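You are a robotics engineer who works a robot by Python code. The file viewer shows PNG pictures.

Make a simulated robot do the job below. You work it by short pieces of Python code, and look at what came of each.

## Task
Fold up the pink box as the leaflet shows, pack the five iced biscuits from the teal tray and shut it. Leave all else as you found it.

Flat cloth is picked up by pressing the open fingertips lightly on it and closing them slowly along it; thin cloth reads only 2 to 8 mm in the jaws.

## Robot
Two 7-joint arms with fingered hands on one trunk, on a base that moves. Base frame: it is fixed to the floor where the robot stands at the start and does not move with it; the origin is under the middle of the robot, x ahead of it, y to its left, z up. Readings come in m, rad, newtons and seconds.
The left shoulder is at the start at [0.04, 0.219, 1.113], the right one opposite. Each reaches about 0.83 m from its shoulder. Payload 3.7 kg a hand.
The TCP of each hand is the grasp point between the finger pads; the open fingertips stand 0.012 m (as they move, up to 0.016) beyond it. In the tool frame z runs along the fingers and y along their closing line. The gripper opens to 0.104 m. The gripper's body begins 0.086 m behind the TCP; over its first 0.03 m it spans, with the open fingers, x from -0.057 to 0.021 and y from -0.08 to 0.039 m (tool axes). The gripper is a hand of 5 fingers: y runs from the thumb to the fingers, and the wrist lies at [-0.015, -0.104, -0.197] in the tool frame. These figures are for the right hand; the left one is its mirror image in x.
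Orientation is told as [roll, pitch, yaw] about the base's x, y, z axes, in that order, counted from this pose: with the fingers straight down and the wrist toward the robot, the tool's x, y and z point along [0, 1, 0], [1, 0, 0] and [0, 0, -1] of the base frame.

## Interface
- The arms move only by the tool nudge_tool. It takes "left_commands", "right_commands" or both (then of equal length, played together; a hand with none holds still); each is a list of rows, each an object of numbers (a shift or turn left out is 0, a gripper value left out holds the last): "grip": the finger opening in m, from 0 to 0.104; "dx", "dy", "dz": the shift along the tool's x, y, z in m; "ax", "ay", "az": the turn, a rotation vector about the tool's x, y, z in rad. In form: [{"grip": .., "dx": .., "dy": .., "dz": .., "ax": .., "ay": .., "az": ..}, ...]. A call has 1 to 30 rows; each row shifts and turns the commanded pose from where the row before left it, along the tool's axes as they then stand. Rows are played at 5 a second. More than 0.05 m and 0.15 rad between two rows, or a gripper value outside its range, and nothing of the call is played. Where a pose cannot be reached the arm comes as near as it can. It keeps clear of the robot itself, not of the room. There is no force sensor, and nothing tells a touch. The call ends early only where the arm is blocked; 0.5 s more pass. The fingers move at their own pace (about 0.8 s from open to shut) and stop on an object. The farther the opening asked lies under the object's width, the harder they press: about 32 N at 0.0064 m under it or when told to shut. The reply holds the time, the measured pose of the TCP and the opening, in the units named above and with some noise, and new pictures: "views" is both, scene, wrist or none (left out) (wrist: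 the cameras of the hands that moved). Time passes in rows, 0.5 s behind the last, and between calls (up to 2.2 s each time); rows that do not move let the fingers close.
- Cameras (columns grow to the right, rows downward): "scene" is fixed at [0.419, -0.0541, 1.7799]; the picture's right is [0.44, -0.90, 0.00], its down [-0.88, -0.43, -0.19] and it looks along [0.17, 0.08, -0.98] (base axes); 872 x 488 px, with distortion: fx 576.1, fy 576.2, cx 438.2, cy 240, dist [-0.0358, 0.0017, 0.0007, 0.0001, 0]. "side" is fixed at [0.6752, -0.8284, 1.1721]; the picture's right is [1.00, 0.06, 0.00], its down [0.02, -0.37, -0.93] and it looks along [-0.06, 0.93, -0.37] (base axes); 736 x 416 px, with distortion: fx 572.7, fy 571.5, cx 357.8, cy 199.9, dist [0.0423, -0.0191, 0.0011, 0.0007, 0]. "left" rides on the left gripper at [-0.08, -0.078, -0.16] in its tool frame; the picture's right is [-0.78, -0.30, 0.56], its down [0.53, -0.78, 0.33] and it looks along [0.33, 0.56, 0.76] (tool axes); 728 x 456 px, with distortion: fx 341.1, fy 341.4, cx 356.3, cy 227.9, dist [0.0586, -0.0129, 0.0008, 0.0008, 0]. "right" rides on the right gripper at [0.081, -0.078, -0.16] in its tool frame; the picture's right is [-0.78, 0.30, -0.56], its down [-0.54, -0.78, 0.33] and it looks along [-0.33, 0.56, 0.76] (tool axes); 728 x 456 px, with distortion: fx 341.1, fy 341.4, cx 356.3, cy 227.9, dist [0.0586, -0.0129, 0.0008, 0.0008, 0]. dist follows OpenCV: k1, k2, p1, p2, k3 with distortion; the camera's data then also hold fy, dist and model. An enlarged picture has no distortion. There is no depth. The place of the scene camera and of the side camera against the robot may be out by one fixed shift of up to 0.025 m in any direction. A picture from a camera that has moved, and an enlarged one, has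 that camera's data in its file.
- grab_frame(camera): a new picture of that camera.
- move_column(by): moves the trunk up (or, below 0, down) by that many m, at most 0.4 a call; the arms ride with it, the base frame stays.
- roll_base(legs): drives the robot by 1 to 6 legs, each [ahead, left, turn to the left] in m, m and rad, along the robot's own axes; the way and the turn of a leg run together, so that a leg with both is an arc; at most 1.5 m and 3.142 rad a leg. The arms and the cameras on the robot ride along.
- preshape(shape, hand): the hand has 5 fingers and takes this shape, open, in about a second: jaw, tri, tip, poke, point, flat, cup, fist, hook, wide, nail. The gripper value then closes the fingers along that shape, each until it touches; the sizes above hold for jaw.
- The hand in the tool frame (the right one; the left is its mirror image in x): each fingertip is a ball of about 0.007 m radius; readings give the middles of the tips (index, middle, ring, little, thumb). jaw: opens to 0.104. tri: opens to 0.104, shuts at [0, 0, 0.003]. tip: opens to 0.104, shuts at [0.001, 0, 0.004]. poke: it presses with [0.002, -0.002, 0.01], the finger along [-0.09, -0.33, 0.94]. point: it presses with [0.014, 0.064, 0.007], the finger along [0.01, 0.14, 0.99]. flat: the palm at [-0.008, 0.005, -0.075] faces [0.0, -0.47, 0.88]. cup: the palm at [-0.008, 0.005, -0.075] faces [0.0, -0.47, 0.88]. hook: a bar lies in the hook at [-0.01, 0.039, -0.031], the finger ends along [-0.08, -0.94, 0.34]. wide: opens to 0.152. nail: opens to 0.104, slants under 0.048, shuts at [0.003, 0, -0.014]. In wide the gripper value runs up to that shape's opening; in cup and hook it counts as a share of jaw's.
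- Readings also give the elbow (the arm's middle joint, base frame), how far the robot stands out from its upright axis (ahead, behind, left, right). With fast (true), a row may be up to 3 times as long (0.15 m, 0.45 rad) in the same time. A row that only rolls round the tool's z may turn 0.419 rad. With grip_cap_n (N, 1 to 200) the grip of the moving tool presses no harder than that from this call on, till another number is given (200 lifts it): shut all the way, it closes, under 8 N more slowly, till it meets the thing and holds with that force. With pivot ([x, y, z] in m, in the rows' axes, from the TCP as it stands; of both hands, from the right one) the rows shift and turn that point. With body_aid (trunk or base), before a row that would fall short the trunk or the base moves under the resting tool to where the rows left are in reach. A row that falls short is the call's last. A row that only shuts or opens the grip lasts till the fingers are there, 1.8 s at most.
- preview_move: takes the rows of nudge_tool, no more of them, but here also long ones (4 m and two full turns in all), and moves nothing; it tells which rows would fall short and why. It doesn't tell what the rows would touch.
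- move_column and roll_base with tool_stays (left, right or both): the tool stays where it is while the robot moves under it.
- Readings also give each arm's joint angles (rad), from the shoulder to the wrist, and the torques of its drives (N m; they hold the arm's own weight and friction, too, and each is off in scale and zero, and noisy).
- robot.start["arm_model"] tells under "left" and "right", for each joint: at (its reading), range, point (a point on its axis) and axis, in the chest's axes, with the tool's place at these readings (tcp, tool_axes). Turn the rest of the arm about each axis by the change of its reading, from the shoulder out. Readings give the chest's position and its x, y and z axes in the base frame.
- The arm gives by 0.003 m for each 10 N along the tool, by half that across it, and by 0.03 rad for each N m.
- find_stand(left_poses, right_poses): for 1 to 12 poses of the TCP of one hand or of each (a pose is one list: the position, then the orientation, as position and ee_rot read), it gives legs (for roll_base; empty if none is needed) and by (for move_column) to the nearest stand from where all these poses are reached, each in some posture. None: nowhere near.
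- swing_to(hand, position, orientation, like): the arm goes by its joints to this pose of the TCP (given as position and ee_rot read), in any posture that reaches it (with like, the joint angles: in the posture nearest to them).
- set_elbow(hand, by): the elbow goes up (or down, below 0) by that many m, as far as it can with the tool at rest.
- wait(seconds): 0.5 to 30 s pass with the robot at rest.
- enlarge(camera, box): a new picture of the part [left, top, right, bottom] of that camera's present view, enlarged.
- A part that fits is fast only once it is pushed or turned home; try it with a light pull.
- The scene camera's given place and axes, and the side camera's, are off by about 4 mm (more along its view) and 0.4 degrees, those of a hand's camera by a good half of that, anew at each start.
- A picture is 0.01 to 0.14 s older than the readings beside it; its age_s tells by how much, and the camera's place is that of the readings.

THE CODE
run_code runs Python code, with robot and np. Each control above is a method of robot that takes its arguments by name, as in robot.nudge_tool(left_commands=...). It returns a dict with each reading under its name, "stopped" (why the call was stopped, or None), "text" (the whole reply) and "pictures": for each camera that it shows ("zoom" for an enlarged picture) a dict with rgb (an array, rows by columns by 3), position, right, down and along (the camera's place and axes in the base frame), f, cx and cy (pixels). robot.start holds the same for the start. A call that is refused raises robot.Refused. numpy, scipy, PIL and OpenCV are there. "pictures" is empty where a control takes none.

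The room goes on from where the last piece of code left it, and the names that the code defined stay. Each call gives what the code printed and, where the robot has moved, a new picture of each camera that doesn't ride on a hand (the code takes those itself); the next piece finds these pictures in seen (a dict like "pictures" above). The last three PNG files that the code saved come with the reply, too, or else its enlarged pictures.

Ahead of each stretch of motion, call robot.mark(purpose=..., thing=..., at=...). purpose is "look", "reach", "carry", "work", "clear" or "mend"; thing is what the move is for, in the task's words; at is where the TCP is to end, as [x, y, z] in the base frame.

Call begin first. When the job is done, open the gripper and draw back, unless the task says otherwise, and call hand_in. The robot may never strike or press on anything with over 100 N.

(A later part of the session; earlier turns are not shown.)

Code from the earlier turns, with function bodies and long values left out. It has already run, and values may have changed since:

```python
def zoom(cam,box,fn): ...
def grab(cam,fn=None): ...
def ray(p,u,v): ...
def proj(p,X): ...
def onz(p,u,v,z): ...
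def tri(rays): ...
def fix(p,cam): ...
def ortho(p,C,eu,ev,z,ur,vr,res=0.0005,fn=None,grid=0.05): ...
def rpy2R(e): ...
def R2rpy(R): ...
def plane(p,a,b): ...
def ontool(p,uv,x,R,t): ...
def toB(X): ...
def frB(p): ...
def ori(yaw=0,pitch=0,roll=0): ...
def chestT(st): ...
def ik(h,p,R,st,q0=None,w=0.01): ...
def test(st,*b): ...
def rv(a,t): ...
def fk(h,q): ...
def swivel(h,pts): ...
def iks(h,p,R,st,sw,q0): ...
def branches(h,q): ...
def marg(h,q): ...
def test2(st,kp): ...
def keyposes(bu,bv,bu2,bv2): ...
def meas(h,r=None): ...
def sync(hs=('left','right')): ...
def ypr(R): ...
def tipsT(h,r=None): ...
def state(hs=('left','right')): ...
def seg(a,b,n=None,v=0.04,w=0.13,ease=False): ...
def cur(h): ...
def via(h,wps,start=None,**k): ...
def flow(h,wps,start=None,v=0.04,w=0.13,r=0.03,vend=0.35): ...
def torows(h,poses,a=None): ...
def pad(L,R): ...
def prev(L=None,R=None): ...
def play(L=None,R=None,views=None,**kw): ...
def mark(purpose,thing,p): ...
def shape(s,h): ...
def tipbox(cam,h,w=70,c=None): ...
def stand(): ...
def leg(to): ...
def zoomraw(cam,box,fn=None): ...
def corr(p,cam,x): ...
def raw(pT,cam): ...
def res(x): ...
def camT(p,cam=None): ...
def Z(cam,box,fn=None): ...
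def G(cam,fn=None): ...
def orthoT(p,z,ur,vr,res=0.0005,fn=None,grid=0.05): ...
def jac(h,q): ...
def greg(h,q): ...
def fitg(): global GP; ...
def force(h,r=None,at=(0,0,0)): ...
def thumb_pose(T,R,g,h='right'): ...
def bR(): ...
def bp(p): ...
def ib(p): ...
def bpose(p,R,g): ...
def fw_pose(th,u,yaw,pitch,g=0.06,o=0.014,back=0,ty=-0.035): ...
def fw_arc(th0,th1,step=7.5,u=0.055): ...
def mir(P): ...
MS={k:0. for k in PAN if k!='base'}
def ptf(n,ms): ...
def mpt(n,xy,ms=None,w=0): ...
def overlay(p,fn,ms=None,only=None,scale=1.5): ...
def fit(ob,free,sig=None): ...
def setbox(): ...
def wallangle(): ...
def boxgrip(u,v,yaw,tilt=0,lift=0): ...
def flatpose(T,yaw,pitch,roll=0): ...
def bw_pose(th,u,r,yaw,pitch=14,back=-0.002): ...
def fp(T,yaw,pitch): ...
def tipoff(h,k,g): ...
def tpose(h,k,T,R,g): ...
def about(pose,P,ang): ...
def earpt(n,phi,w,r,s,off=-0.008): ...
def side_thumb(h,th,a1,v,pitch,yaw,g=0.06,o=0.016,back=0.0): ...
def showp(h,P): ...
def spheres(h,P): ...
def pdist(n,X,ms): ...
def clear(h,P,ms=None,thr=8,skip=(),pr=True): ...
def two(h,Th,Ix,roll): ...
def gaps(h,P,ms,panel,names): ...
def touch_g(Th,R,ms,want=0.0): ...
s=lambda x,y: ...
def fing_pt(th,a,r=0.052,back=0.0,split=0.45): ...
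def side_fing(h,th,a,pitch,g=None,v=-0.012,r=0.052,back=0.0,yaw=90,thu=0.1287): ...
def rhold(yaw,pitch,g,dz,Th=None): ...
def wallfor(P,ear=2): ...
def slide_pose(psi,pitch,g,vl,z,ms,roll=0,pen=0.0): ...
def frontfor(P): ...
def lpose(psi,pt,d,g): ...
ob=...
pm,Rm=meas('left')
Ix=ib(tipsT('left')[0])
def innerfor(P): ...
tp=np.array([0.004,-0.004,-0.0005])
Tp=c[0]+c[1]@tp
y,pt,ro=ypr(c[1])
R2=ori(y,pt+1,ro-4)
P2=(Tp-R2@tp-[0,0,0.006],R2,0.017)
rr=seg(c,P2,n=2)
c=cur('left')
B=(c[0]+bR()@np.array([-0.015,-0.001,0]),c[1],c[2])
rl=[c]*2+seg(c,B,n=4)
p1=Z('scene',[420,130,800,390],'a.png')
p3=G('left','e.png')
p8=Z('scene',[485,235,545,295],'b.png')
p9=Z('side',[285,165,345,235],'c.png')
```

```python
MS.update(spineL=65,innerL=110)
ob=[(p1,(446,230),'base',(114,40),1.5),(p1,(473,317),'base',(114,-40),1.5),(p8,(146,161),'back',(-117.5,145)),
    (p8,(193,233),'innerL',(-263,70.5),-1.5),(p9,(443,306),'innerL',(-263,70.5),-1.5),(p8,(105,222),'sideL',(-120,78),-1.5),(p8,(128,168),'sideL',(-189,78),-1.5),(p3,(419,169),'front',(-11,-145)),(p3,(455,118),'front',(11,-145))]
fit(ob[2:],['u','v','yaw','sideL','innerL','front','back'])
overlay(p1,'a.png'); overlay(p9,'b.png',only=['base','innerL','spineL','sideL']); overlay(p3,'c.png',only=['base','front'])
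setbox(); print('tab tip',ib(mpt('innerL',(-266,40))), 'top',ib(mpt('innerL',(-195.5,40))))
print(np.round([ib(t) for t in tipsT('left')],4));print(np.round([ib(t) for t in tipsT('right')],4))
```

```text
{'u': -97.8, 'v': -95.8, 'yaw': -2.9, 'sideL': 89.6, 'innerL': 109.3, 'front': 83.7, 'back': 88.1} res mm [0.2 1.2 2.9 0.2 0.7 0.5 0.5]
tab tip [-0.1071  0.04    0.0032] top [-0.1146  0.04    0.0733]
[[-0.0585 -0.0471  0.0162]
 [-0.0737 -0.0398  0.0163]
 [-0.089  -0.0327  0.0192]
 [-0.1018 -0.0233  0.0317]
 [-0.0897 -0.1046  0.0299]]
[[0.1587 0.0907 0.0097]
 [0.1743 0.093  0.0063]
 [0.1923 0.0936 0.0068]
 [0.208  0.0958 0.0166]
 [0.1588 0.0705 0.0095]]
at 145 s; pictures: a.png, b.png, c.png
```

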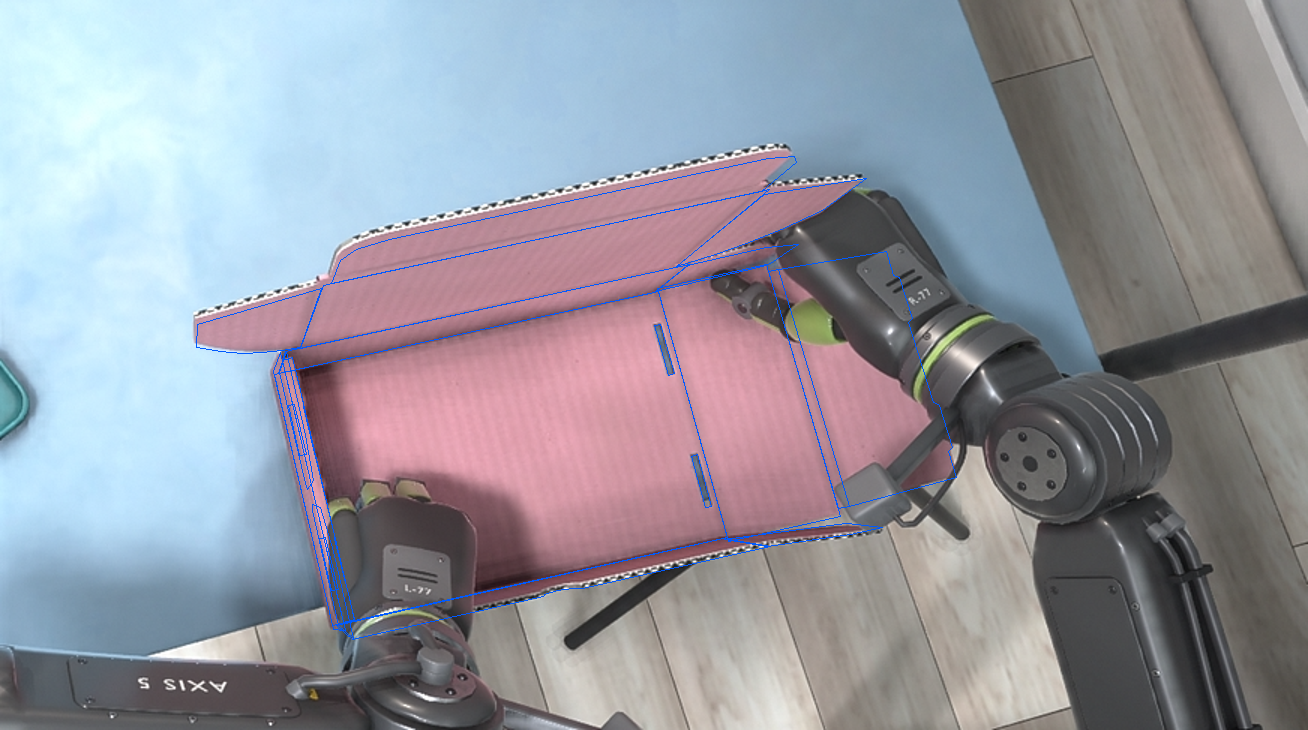

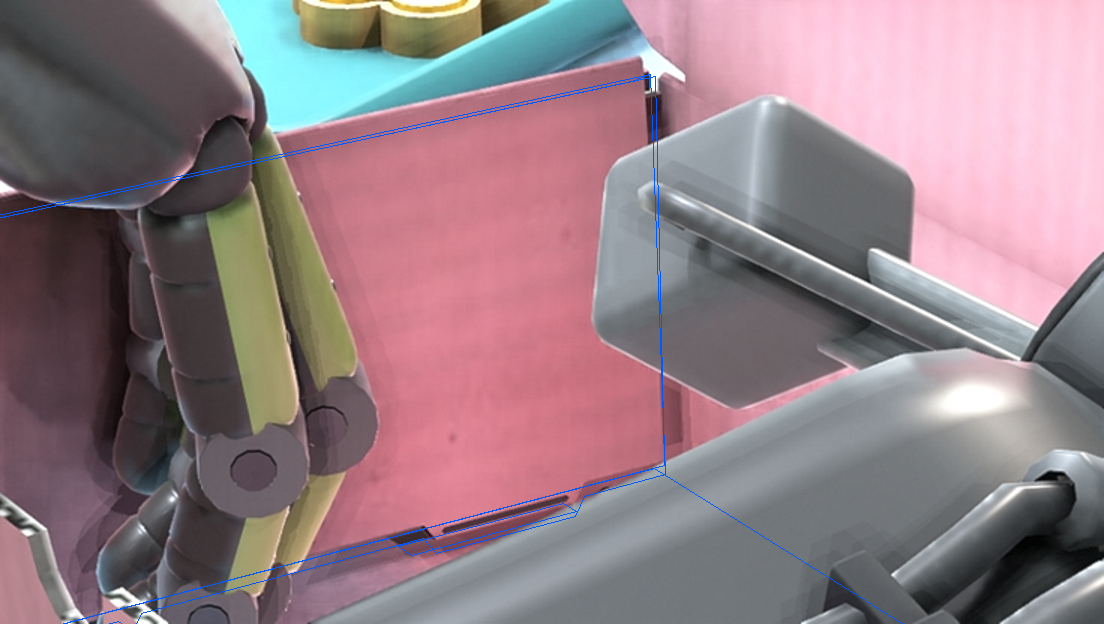

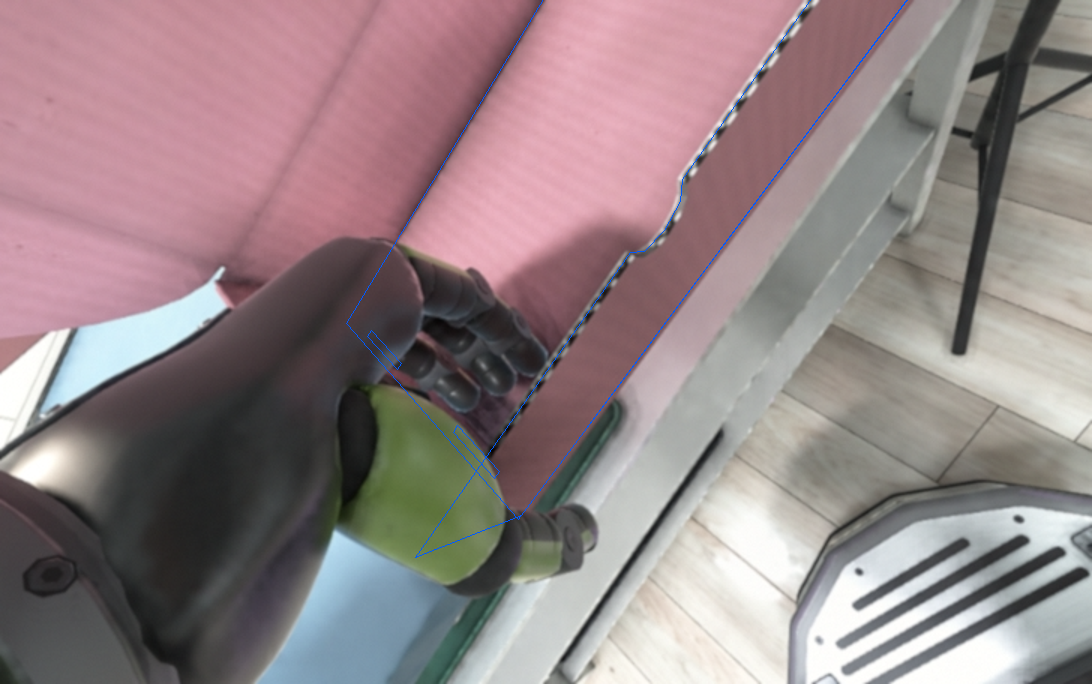

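```python
c=cur('right'); pm,Rm=meas('right'); print(ib(pm),ib(c[0]),ypr(bR().T@c[1]))
MS.update(earBR=3)
A=(c[0]+[0,0,0.013]+bR()@np.array([0,0.002,0]),c[1],0.034)
B=bpose([0.205,0.082,0.040],ori(18,14,10),0.034)
C=bpose([0.200,0.035,0.050],ori(24,10,6),0.034)
D=bpose([0.100,-0.012,0.036],ori(33,4,0),0.034)
E=bpose([0.085,-0.015,0.0143],ori(33,2,0),0.034)
F=(E[0]-[0,0,0.019],E[1],E[2])
rr=[A,A]+flow('right',[B,C,D,E],start=A,v=0.035,r=0.012)+seg(E,F,n=2)
for P in rr: print(np.round(ib(P[0])*1e3),end=' '); clear('right',P,MS,thr=6)
cl=cur('left'); L1=(cl[0]+[0,0,-0.015]+bR()@np.array([0.002,0,0]),cl[1],cl[2])
rl=seg(cl,L1,n=2)
RR=[c]*3+rr
def hdist(Pl,Pr):
    a,X,r1=spheres('left',Pl); b,Y,r2=spheres('right',Pr); d=np.linalg.norm(X[:,None]-Y[None],axis=2)-r1[:,None]-r2[None]; i,j=np.unravel_index(d.argmin(),d.shape); return round(d[i,j]*1e3),a[i],b[j]
print([hdist(L1,P) for P in rr[::2]])
prev(L=rl,R=RR)
```

```text
[0.1683 0.0763 0.0075] [ 0.1696  0.076  -0.002 ] [16.3 17.5  8. ]
[170.  78.  11.]     sideR:thumb1 -8, spineR:thumb1 5, table:thumb1 -7
[170.  78.  11.]     sideR:thumb1 -8, spineR:thumb1 5, table:thumb1 -7
[186.  80.  25.]     sideR:thumb1 5, spineR:thumb1 5, innerR:thumb1 5
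[204.  69.  43.]     
[198.  37.  49.]     earBR:middle1 3
[170.  21.  46.]     earBR:ring1 5
[140.   7.  42.]     
[111.  -7.  38.]     
[ 93. -13.  26.]     
[ 85. -15.  14.]     base:thumb1 -0, table:thumb1 3
[ 85. -15.   5.]     base:thumb1 -8, table:thumb1 -7
[ 85. -15.  -5.]     base:thumb1 -8, table:thumb1 -16
[(135, 'cam', 'cam'), (154, 'cam', 'cam'), (158, 'cam', 'cam'), (94, 'cam', 'cam'), (42, 'cam', 'cam'), (35, 'cam', 'cam')]
every row is in reach
left fingertips at the last pose, as now bent (base frame): [[0.502, -0.164, 0.821], [0.496, -0.148, 0.821], [0.493, -0.131, 0.824], [0.491, -0.116, 0.837], [0.437, -0.178, 0.834]]
right fingertips at the last pose, as now bent (base frame): [[0.618, -0.247, 0.811], [0.633, -0.254, 0.811], [0.648, -0.264, 0.815], [0.662, -0.267, 0.827], [0.607, -0.263, 0.816]]
at 145 s; pictures: scene, side
```

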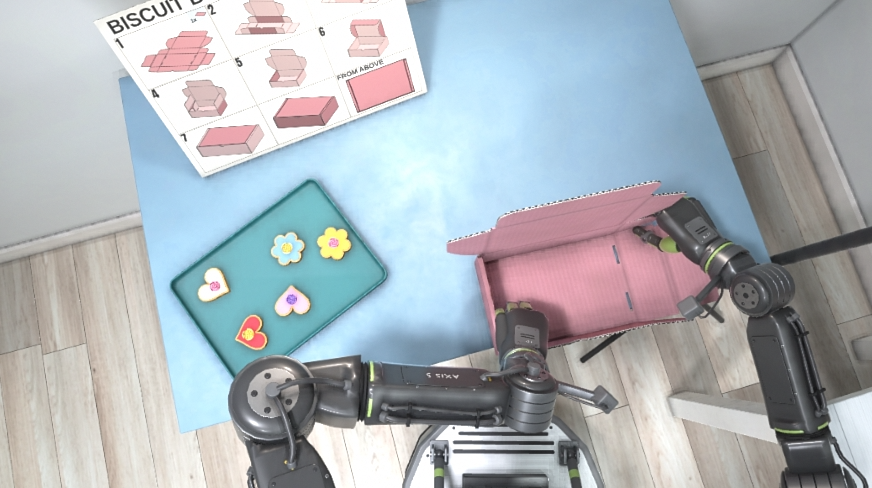

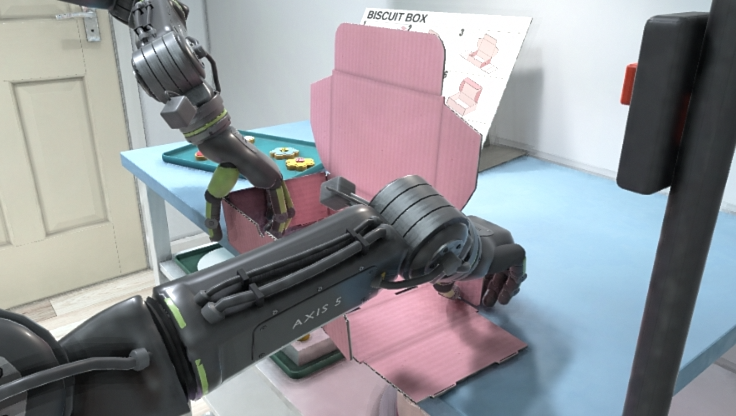

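```python
B=bpose([0.212,0.082,0.040],ori(18,14,10),0.034)
C=bpose([0.208,0.022,0.050],ori(24,10,6),0.034)
D=bpose([0.110,-0.014,0.036],ori(33,4,0),0.034)
E=bpose([0.094,-0.015,0.0143],ori(33,2,0),0.034)
F=(E[0]-[0,0,0.019],E[1],E[2])
rr=[A,A]+flow('right',[B,C,D,E],start=A,v=0.035,r=0.012)+seg(E,F,n=2)
RR=[c]*3+rr
mark('mend','pink box: hold the base firmly for the last push',E[0])
r=play(L=rl,R=RR); state(); print(force('right'),force('left'))
p1=Z('scene',[400,130,780,390],'a.png')
p3=G('left','e.png'); p8=Z('scene',[485,235,545,295],'b.png'); p4=G('right','c.png')
```

```text
t 148.8 stopped None base [-0.2504 -0.5478] hd -15.7 chest z 1.2122
left p [-0.179  -0.1663  0.8401] ypr [-24.5  -8.8   0.2] dev mm [ 5.8 -3.4  9.5] deg 1.42 grip 0.0526 jaw
   q [1.26, 0.468, -1.806, 2.007, 0.651, -1.335, 1.576] tq [7.44, 3.24, -1.65, 0.71, 1.34, -1.42, 0.09] elb [-0.5003 -0.1509  1.1185]
   tips [[-6.2, 33.8, 5.1], [10.3, 33.5, 4.2], [27.2, 33.6, 1.3], [39.9, 38.3, -13.3], [0.1, -33.9, 2.4]]
right p [-0.0025 -0.1166  0.8357] ypr [30.1  1.6 -0.5] dev mm [ 2.2 -1.1 18.9] deg 0.61 grip 0.038 jaw
   q [0.461, 0.529, -0.597, 1.752, 0.81, -1.162, -0.18] tq [-3.59, 2.63, -4.43, -5.71, -0.72, -1.15, -0.26] elb [ 0.1506 -0.4762  0.9706]
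   tips [[5.6, 23.9, 3.3], [-12.1, 23.8, 4.2], [-28.2, 24.6, -0.5], [-41.5, 26.7, -11.9], [-0.4, -26.9, 1.8]]
[  5.1 -10.3  39. ] [ 5.3  1.2 15.7]
at 149 s; pictures: scene, side, e.png, b.png, c.png
```

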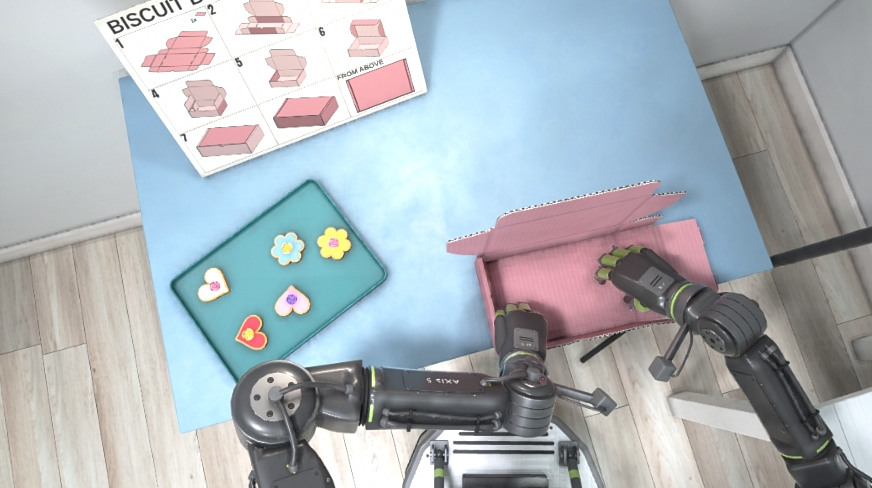

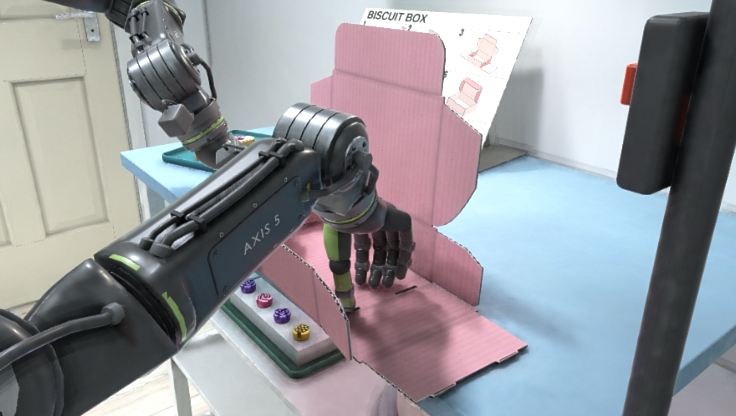

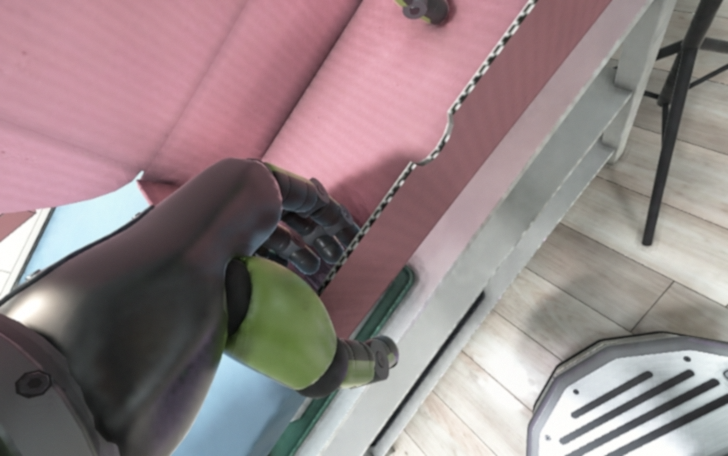

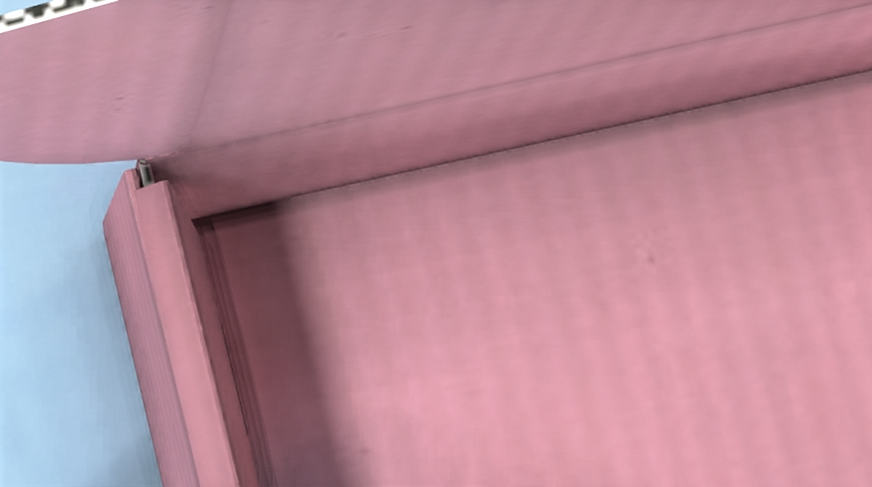

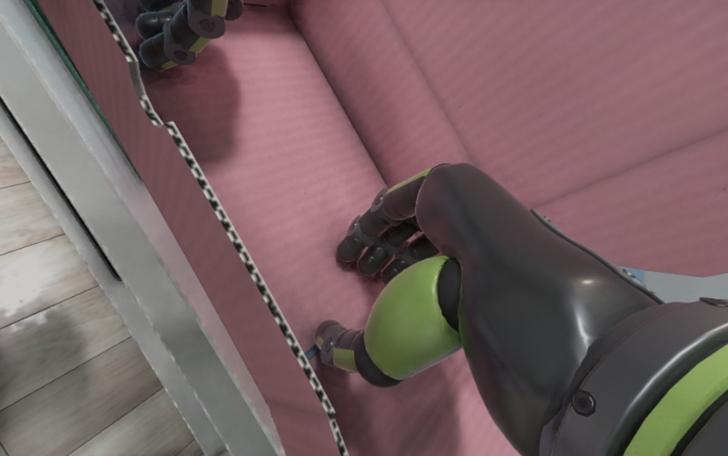

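```python
c=cur('left'); A=(c[0]+[0,0,0.012]+bR()@np.array([-0.003,0,0]),c[1],c[2]); B=(A[0]+bR()@np.array([-0.016,0,0]),c[1],c[2])
rl=seg(c,A,n=1)+seg(A,B,n=4)
mark('work','pink box: left tabs into their slots',B[0])
r=play(L=rl); state(); print(force('right'),force('left'))
p1=Z('scene',[400,130,780,390],'a.png')
p3=G('left','e.png'); p8=Z('scene',[485,235,545,295],'b.png'); p4=Z('right',[130,0,330,120],'c.png')
print([k for k in r.keys()])
```

```text
t 150.3 stopped None base [-0.2506 -0.5478] hd -15.6 chest z 1.2135
left p [-0.1986 -0.1696  0.8435] ypr [-25.1 -10.3   0.3] dev mm [ 5.1 -7.7  0.9] deg 1.39 grip 0.0528 jaw
   q [1.281, 0.52, -1.82, 2.056, 0.679, -1.326, 1.559] tq [13.07, 6.29, 2.98, 1.38, -0.42, -2.36, 0.23] elb [-0.5147 -0.1489  1.1248]
   tips [[-5.7, 33.6, 4.0], [10.3, 33.5, 4.2], [27.7, 33.8, 0.6], [38.6, 36.7, -12.4], [0.1, -33.9, 2.4]]
right p [-0.0063 -0.1154  0.8351] ypr [30.   2.2  0.3] dev mm [-1.6  0.1 18.3] deg 0.35 grip 0.0324 jaw
   q [0.457, 0.525, -0.595, 1.751, 0.819, -1.15, -0.183] tq [-3.57, 6.43, -2.65, -6.44, -2.02, -1.66, -0.67] elb [ 0.1494 -0.4728  0.9687]
   tips [[5.6, 23.9, 3.3], [-12.1, 23.8, 4.2], [-28.2, 24.6, -0.5], [-41.5, 26.7, -11.9], [3.9, -17.3, 1.4]]
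[-1.9 -9.4 37.8] [ 8.3 -3.2 -0.4]
['stopped', 'text', 'time_s', 'left_position', 'left_ee_rot', 'left_grip_width', 'left_shape', 'left_fingertips', 'left_joint angles', 'left_joint torques', 'left_elbow', 'right_position', 'right_ee_rot', 'right_grip_width', 'right_shape', 'right_fingertips', 'right_joint angles', 'right_joint torques', 'right_elbow', "left joints allow a turn about the tool's z of", 'trunk travel left (down, up)', 'robot x, y, heading', 'stands out', 'chest position', 'chest axes', 'pictures']
at 150 s; pictures: scene, side, e.png, b.png, c.png
```

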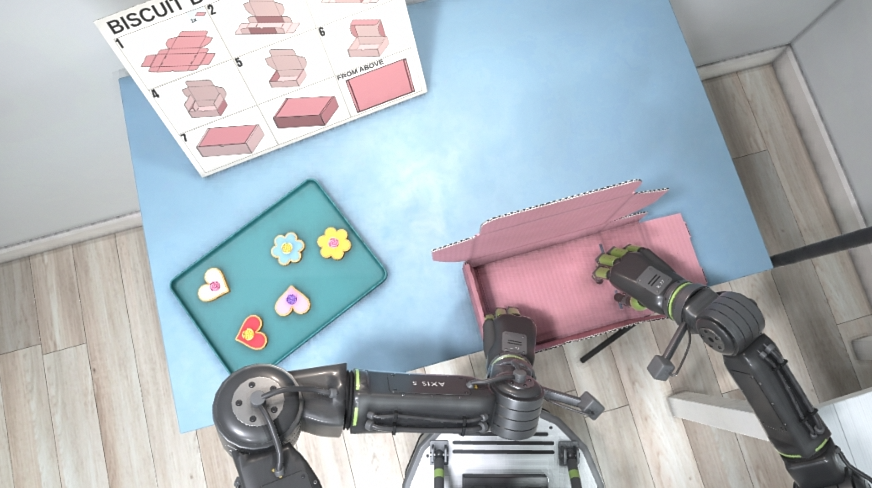

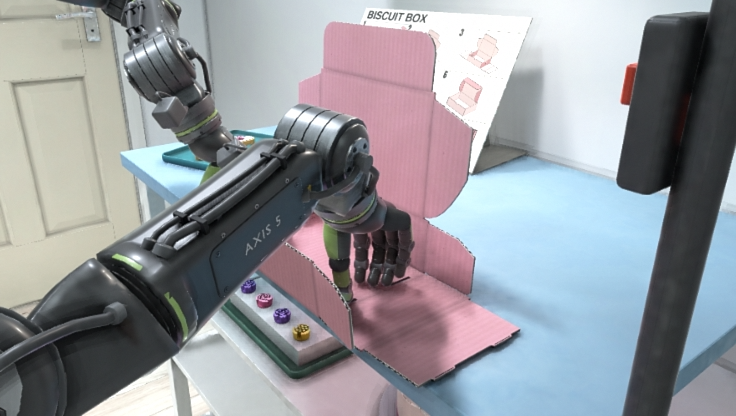

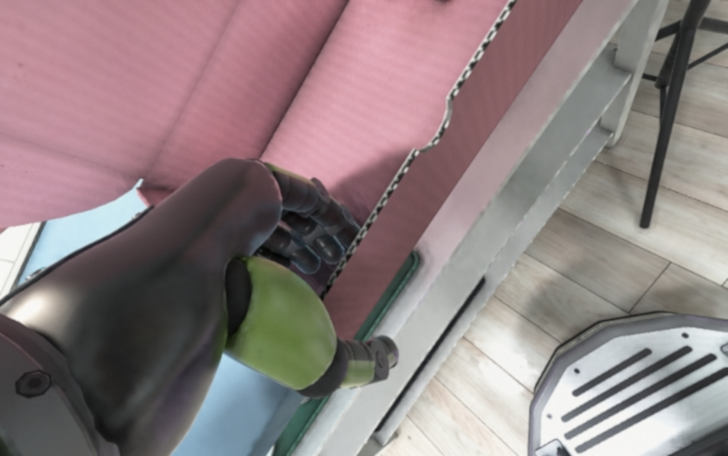

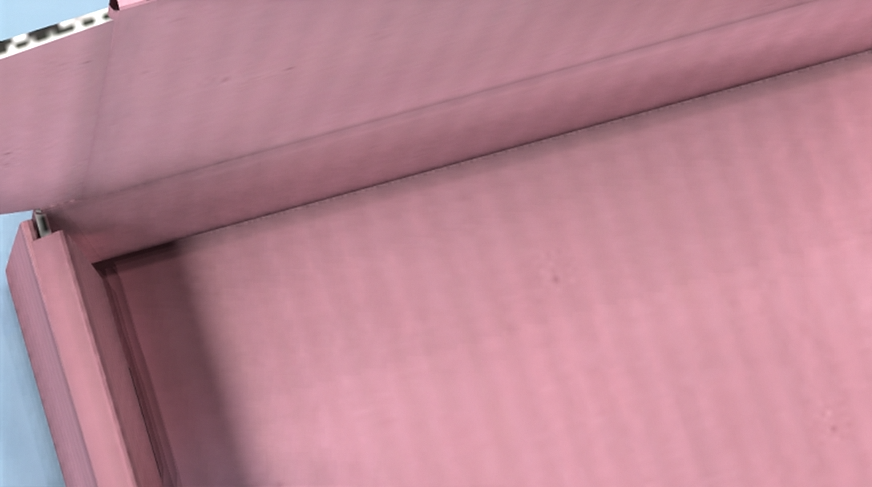

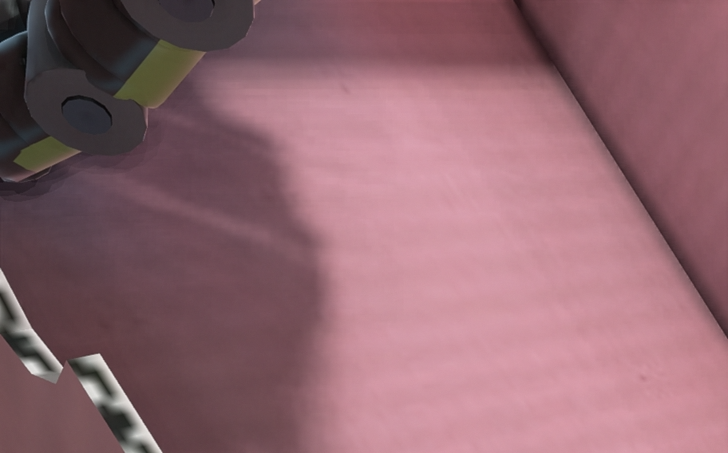

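```python
p8=Z('scene',[470,240,530,300],'b.png')
p1=Z('scene',[400,130,780,390],'a.png')
```

```text
at 150 s; pictures: b.png, a.png
```

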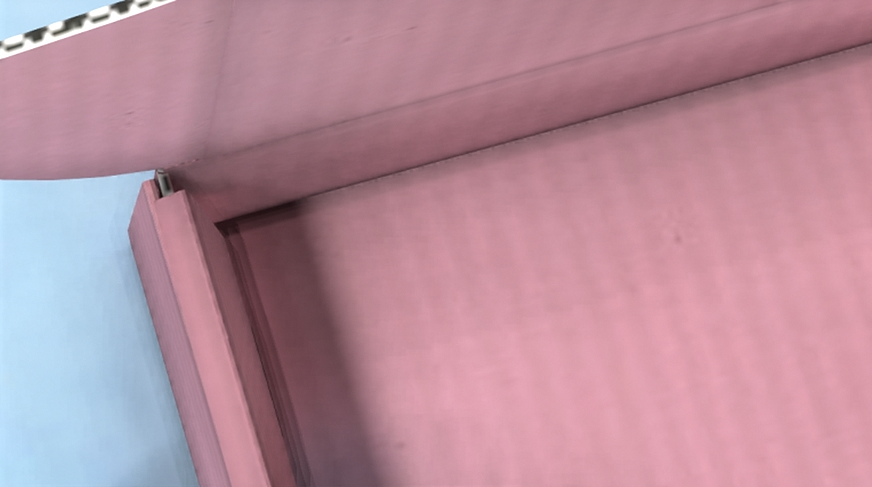

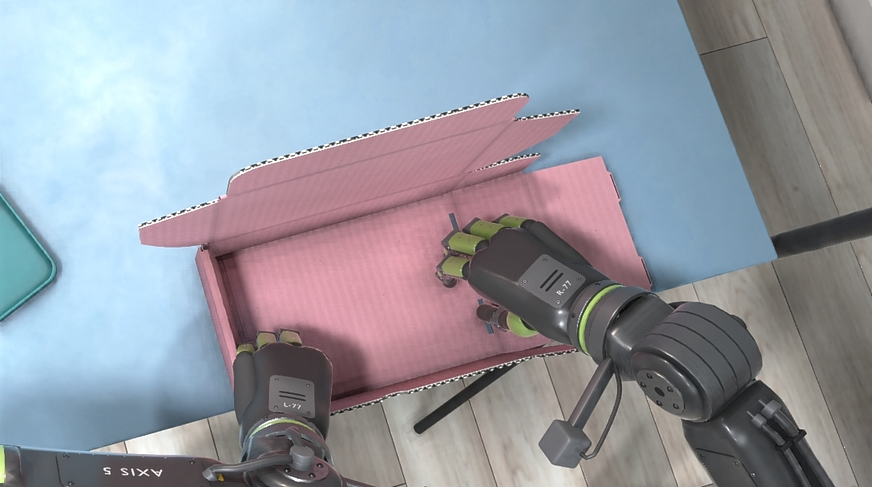

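```python
ob=[(p1,(601,156),'innerR',(263,70.5),1.5),(p1,(579,111),'flapR',(169,267),0),(p1,(140,226),'flapL',(-169,267),0),(p8,(162,171),'back',(-117.5,145)),
    (p8,(222,235),'innerL',(-263,70.5),-1.5),(p8,(129,231),'sideL',(-120,78),-1.5),(p8,(146,181),'sideL',(-189,78),-1.5),(p3,(414,151),'front',(-11,-145)),(p3,(450,98),'front',(11,-145))]
fit(ob,['u','v','yaw','sideL','innerL','front','back']); setbox()
print('tab tip',ib(mpt('innerL',(-266,40))))
print(np.round([ib(t) for t in tipsT('left')],4)); c=cur('left'); pm,Rm=meas('left'); print(ib(pm),ib(c[0]),ypr(bR().T@c[1]))
ms=dict(MS)
print('gap now',gaps('left',(pm,Rm,0.052),ms,'innerL',['little','ring']))
KX=((-30,-8,0.060,-0.018,0.023),(-40,-6,0.070,-0.014,0.023),(-50,-4,0.076,-0.010,0.023),(-60,-2,0.076,-0.007,0.023),(-70,0,0.072,-0.005,0.023),(-78,0,0.060,-0.003,0.023),(-80,0,0.04,-0.002,0.023),(-80,0,0.02,-0.002,0.023))
WX=[]
for k in KX:
    P,d=slide_pose(*k,ms,pen=0.001); WX.append(P); print(k,d); showp('left',P); clear('left',P,ms,thr=8,skip=('innerL','base'))
print([hdist(P,cur('right')) for P in WX[::2]])
```

```text
{'u': -116.4, 'v': -94.1, 'yaw': 0.0, 'sideL': 90.6, 'innerL': 107.2, 'front': 84.8, 'back': 87.1} res mm [1.1 1.7 1.7 1.1 0.7 0.5 0.7 1.  0.7]
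tab tip [-0.1046  0.04    0.0032]
[[-0.0635 -0.0486  0.012 ]
 [-0.078  -0.042   0.012 ]
 [-0.0933 -0.0337  0.0156]
 [-0.101  -0.0245  0.0279]
 [-0.0967 -0.1061  0.0257]]
[-0.0823 -0.0755  0.022 ] [-0.0874 -0.0678  0.0211] [-23.8 -10.    0. ]
gap now {'little': np.float64(-6.0), 'ring': np.float64(5.1)}
(-30, -8, 0.06, -0.018, 0.023) {'index': np.float64(36.4), 'middle': np.float64(21.8), 'ring': np.float64(9.3), 'little': np.float64(-1.2)}
tcp [-84. -74.  23.] thumb [-103. -107.   25.] index [-61. -46.  14.] little [-100.  -17.   29.] wrist [-135. -132.  233.]
    earFL:littleTip 8, spineL:little3 5, table:indexTip 7
(-40, -6, 0.07, -0.014, 0.023) {'index': np.float64(31.6), 'middle': np.float64(18.6), 'ring': np.float64(7.9), 'little': np.float64(-1.0)}
tcp [-97. -76.  23.] thumb [-124. -108.   24.] index [-66. -48.  15.] little [-100.  -13.   30.] wrist [-162. -130.  230.]
    sideL:little3 8, spineL:little3 2, table:indexTip 8
(-50, -4, 0.076, -0.01, 0.023) {'index': np.float64(26.1), 'middle': np.float64(15.3), 'ring': np.float64(6.6), 'little': np.float64(-1.1)}
tcp [-110.  -73.   23.] thumb [-144. -103.   23.] index [-71. -49.  16.] little [-99. -10.  32.] wrist [-188. -120.  227.]
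    earFL:little3 7, sideL:little3 5, spineL:little3 0
(-60, -2, 0.076, -0.007, 0.023) {'index': np.float64(20.4), 'middle': np.float64(12.3), 'ring': np.float64(5.8), 'little': np.float64(-1.1)}
tcp [-119.  -68.   23.] thumb [-158.  -90.   22.] index [-77. -50.  17.] little [-98.  -7.  33.] wrist [-211. -103.  224.]
    sideL:little3 5, spineL:little3 0
(-70, 0, 0.072, -0.005, 0.023) {'index': np.float64(12.9), 'middle': np.float64(7.4), 'ring': np.float64(3.4), 'little': np.float64(-1.0)}
tcp [-128.  -60.   23.] thumb [-168.  -75.   20.] index [-85. -51.  19.] little [-99.  -5.  35.] wrist [-230.  -82.  220.]
    sideL:little3 5, spineL:little3 -0
(-78, 0, 0.06, -0.003, 0.023) {'index': np.float64(4.7), 'middle': np.float64(1.2), 'ring': np.float64(-0.6), 'little': np.float64(-1.4)}
tcp [-131.  -53.   23.] thumb [-167.  -60.   20.] index [-93. -51.  19.] little [-101.   -3.   35.] wrist [-236.  -60.  220.]
    earFL:littleTip 8, sideL:little3 7, spineL:little3 2
(-80, 0, 0.04, -0.002, 0.023) {'index': np.float64(3.4), 'middle': np.float64(0.5), 'ring': np.float64(-0.8), 'little': np.float64(-1.0)}
tcp [-123.  -49.   23.] thumb [-149.  -54.   20.] index [-95. -50.  19.] little [-100.   -2.   35.] wrist [-228.  -52.  220.]
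    
(-80, 0, 0.02, -0.002, 0.023) {'index': np.float64(3.0), 'middle': np.float64(0.1), 'ring': np.float64(-1.2), 'little': np.float64(-1.3)}
tcp [-113.  -47.   23.] thumb [-130.  -50.   20.] index [-95. -50.  19.] little [-101.   -2.   35.] wrist [-218.  -50.  220.]
    earFL:thumb1 4, sideL:thumb1 1
[(79, 'cam', 'cam'), (142, 'index2', 'palm'), (156, 'index2', 'palm'), (157, 'index2', 'palm')]
at 150 s; pictures: none, as the robot has not moved
```

```python
KX=((-32,-10,0.056,-0.017,0.024),(-42,-10,0.064,-0.012,0.025),(-52,-10,0.066,-0.008,0.025),(-62,-9,0.064,-0.005,0.025),(-72,-7,0.056,-0.003,0.024),(-79,-4,0.044,-0.002,0.023))
WX=[]
for k in KX:
    P,d=slide_pose(*k,ms,pen=0.003); print(k,d); clear('left',P,ms,thr=8,skip=('innerL','base'))
    P=(P[0]+bR()@np.array([-0.0065,0.002,0]),P[1],P[2]); WX.append(P); showp('left',P)
rl=flow('left',WX,v=0.014,w=0.12,r=0.005); print(len(rl),[round(p[2],3) for p in rl])
prev(L=rl)
```

```text
(-32, -10, 0.056, -0.017, 0.024) {'index': np.float64(33.2), 'middle': np.float64(18.9), 'ring': np.float64(6.8), 'little': np.float64(-3.1)}
    front:thumb2 6, earFL:littleTip 6, spineL:little3 5, table:indexTip 7
tcp [-94. -70.  24.] thumb [-112. -100.   27.] index [-70. -45.  14.] little [-109.  -14.   29.] wrist [-142. -120.  236.]
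(-42, -10, 0.064, -0.012, 0.025) {'index': np.float64(27.6), 'middle': np.float64(15.0), 'ring': np.float64(4.8), 'little': np.float64(-3.1)}
    front:thumb2 5, earFL:littleTip 6, spineL:little3 4, table:indexTip 7
tcp [-106.  -70.   25.] thumb [-132.  -99.   29.] index [-76. -46.  14.] little [-109.   -9.   30.] wrist [-163. -111.  237.]
(-52, -10, 0.066, -0.008, 0.025) {'index': np.float64(20.6), 'middle': np.float64(10.2), 'ring': np.float64(2.3), 'little': np.float64(-3.4)}
    earFL:littleTip 6, spineL:little3 3, table:indexTip 7
tcp [-118.  -66.   25.] thumb [-149.  -91.   29.] index [-83. -47.  14.] little [-109.   -6.   29.] wrist [-180.  -97.  237.]
(-62, -9, 0.064, -0.005, 0.025) {'index': np.float64(13.4), 'middle': np.float64(5.5), 'ring': np.float64(-0.1), 'little': np.float64(-3.3)}
    earFL:littleTip 6, spineL:little3 3, table:indexTip 8
tcp [-127.  -61.   25.] thumb [-162.  -79.   28.] index [-90. -48.  15.] little [-109.   -3.   30.] wrist [-198.  -81.  236.]
(-72, -7, 0.056, -0.003, 0.024) {'index': np.float64(6.2), 'middle': np.float64(1.0), 'ring': np.float64(-2.0), 'little': np.float64(-3.0)}
    earFL:littleTip 6, spineL:little3 5
tcp [-133.  -53.   24.] thumb [-166.  -64.   25.] index [-98. -48.  16.] little [-108.   -1.   31.] wrist [-212.  -64.  232.]
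(-79, -4, 0.044, -0.002, 0.023) {'index': np.float64(1.3), 'middle': np.float64(-1.9), 'ring': np.float64(-3.2), 'little': np.float64(-2.9)}
    earFL:littleTip 7, earBL:littleTip 8, spineL:little3 8
tcp [-133.  -48.   23.] thumb [-161.  -53.   22.] index [-103.  -48.   17.] little [-108.    0.   33.] wrist [-224.  -50.  227.]
10 [0.054, 0.058, 0.063, 0.065, 0.066, 0.064, 0.061, 0.055, 0.048, 0.044]
every row is in reach
left fingertips at the last pose, as now bent (base frame): [[0.465, -0.131, 0.839], [0.476, -0.117, 0.839], [0.486, -0.106, 0.842], [0.496, -0.099, 0.855], [0.416, -0.085, 0.844]]
at 150 s; pictures: scene, side
```

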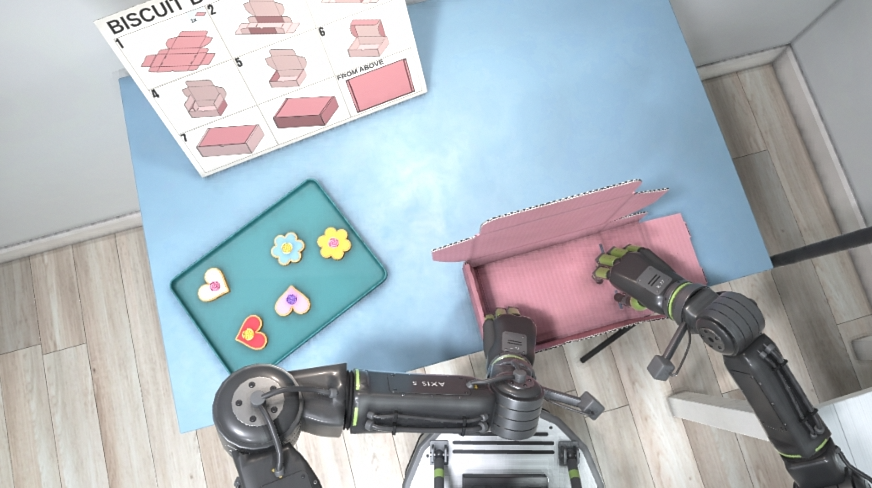

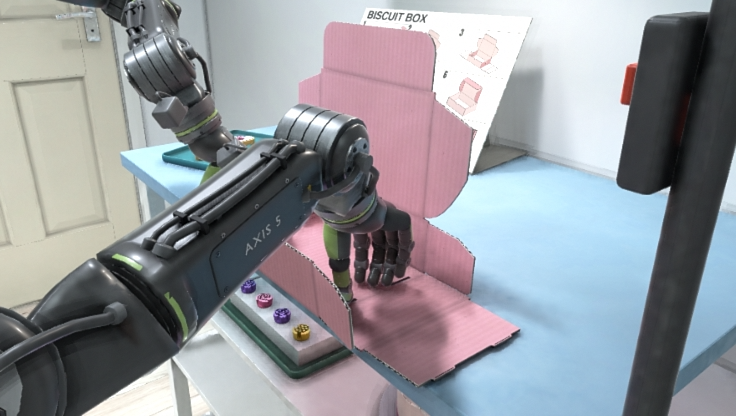

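```python
gg=[0.056,0.060,0.064,0.064,0.064,0.064,0.060,0.055,0.049,0.044]
rl=[(p+R[:,1]*(g-g2)/2,R,g2) for (p,R,g),g2 in zip(rl,gg)]
mark('mend','pink box: pinch the left double wall',rl[-1][0])
r=play(L=rl); state(); print(force('right'),force('left'))
p1=Z('scene',[400,130,780,390],'a.png')
p3=G('left','b.png'); p8=Z('scene',[465,235,525,295],'c.png')
```

```text
t 152.8 stopped None base [-0.2505 -0.5478] hd -15.6 chest z 1.212
left p [-0.2449 -0.1474  0.845 ] ypr [-80.1  -4.2  -0.1] dev mm [ 3.9 -5.4  0.5] deg 1.13 grip 0.0425 jaw
   q [1.525, 0.78, -2.091, 2.0, 1.108, -0.531, 0.302] tq [13.67, 4.78, 2.31, -0.7, -0.22, -1.35, 0.05] elb [-0.5902 -0.1663  1.1906]
   tips [[-6.7, 28.7, 3.2], [10.9, 29.0, 4.8], [28.1, 32.3, 1.0], [41.6, 32.9, -12.6], [-0.1, -29.6, 2.2]]
right p [-0.0107 -0.1123  0.8356] ypr [29.9  2.6  0.4] dev mm [-6.   3.2 18.8] deg 0.73 grip 0.0408 jaw
   q [0.457, 0.517, -0.597, 1.752, 0.81, -1.147, -0.171] tq [-3.24, 11.14, -1.54, -8.3, -3.1, -3.53, -1.07] elb [ 0.1477 -0.4766  0.9667]
   tips [[5.6, 23.9, 3.3], [-12.1, 23.8, 4.2], [-28.2, 24.6, -0.5], [-41.5, 26.7, -11.9], [-0.1, -22.7, -0.2]]
[-11.3  -1.8  36.1] [11.3 -0.5 -3.1]
at 153 s; pictures: scene, side, a.png, b.png, c.png
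```

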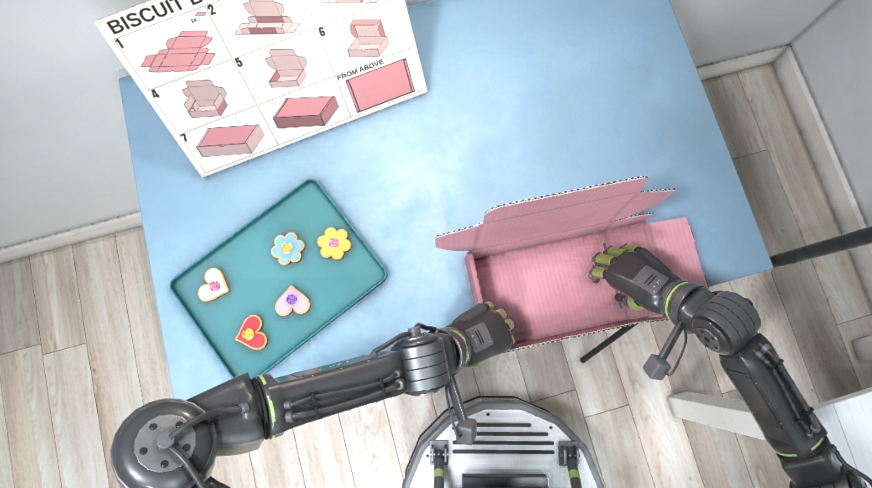

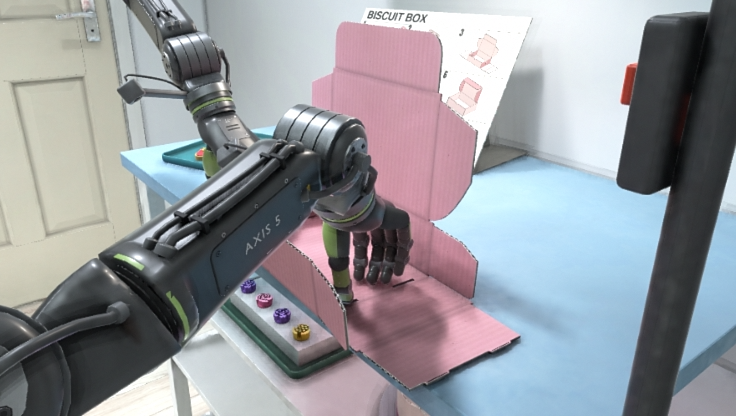

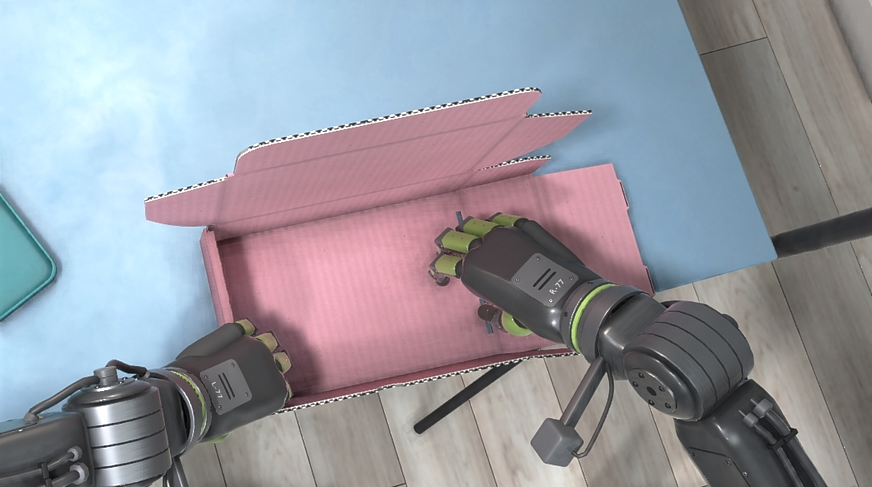

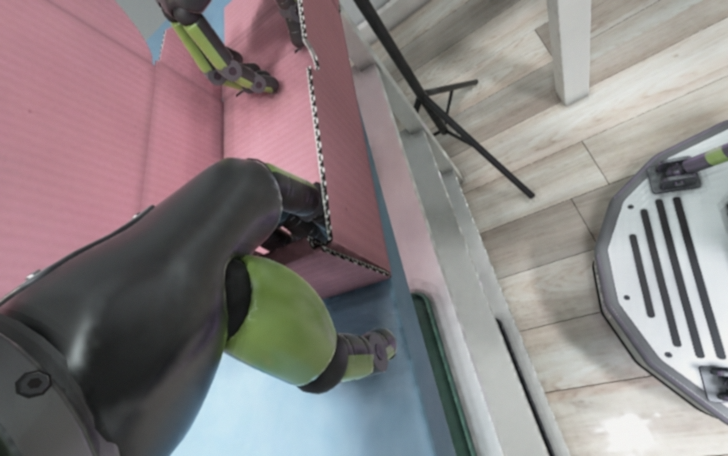

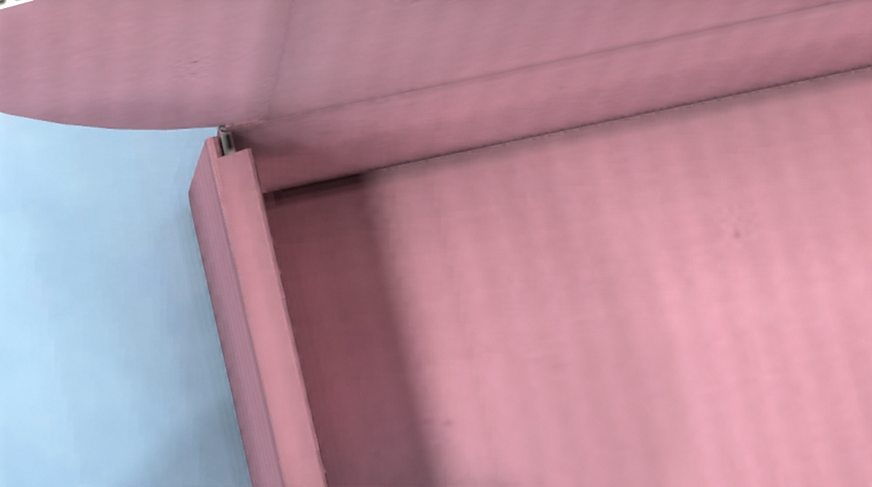

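```python
p7=Z('left',[290,210,420,340],'b.png')
ob=[(p1,(611,164),'innerR',(263,70.5),1.5),(p1,(591,113),'flapR',(169,267),0),(p1,(146,201),'flapL',(-169,267),0),(p8,(224,127),'back',(-117.5,145)),
    (p8,(189,191),'sideL',(-120,78),-1.5),(p8,(206,139),'sideL',(-189,78),-1.5),(p3,(310,69),'front',(-11,-145)),(p3,(328,241),'front',(-117.5,-145)),(p3,(388,279),'sideL',(-120,-78),-1.5)]
fit(ob,['u','v','yaw','sideL','front','back']); setbox()
print(np.round([ib(t) for t in tipsT('left')],4)); c=cur('left'); pm,Rm=meas('left'); print(ib(pm),ib(c[0]),ypr(bR().T@c[1]))
print(np.round([ib(t) for t in tipsT('right')],4))
overlay(p3,'a.png',only=['base','front','sideL','spineL'])
```

```text
{'u': -112.1, 'v': -86.2, 'yaw': -3.4, 'sideL': 89.7, 'front': 84.6, 'back': 87.5} res mm [1.5 2.6 1.5 1.  0.5 1.4 0.9 2.5 3.7]
[[-0.0998 -0.069   0.0182]
 [-0.1036 -0.0519  0.0165]
 [-0.1041 -0.0343  0.0201]
 [-0.1057 -0.0208  0.0336]
 [-0.1578 -0.076   0.0235]]
[-0.1289 -0.069   0.0235] [-0.1332 -0.0638  0.023 ] [-75.6  -4.    0. ]
[[ 0.0849 -0.003   0.0119]
 [ 0.0997  0.0066  0.0109]
 [ 0.1128  0.016   0.0155]
 [ 0.1231  0.0247  0.0269]
 [ 0.1153 -0.0389  0.0133]]
at 153 s; pictures: b.png, a.png
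```

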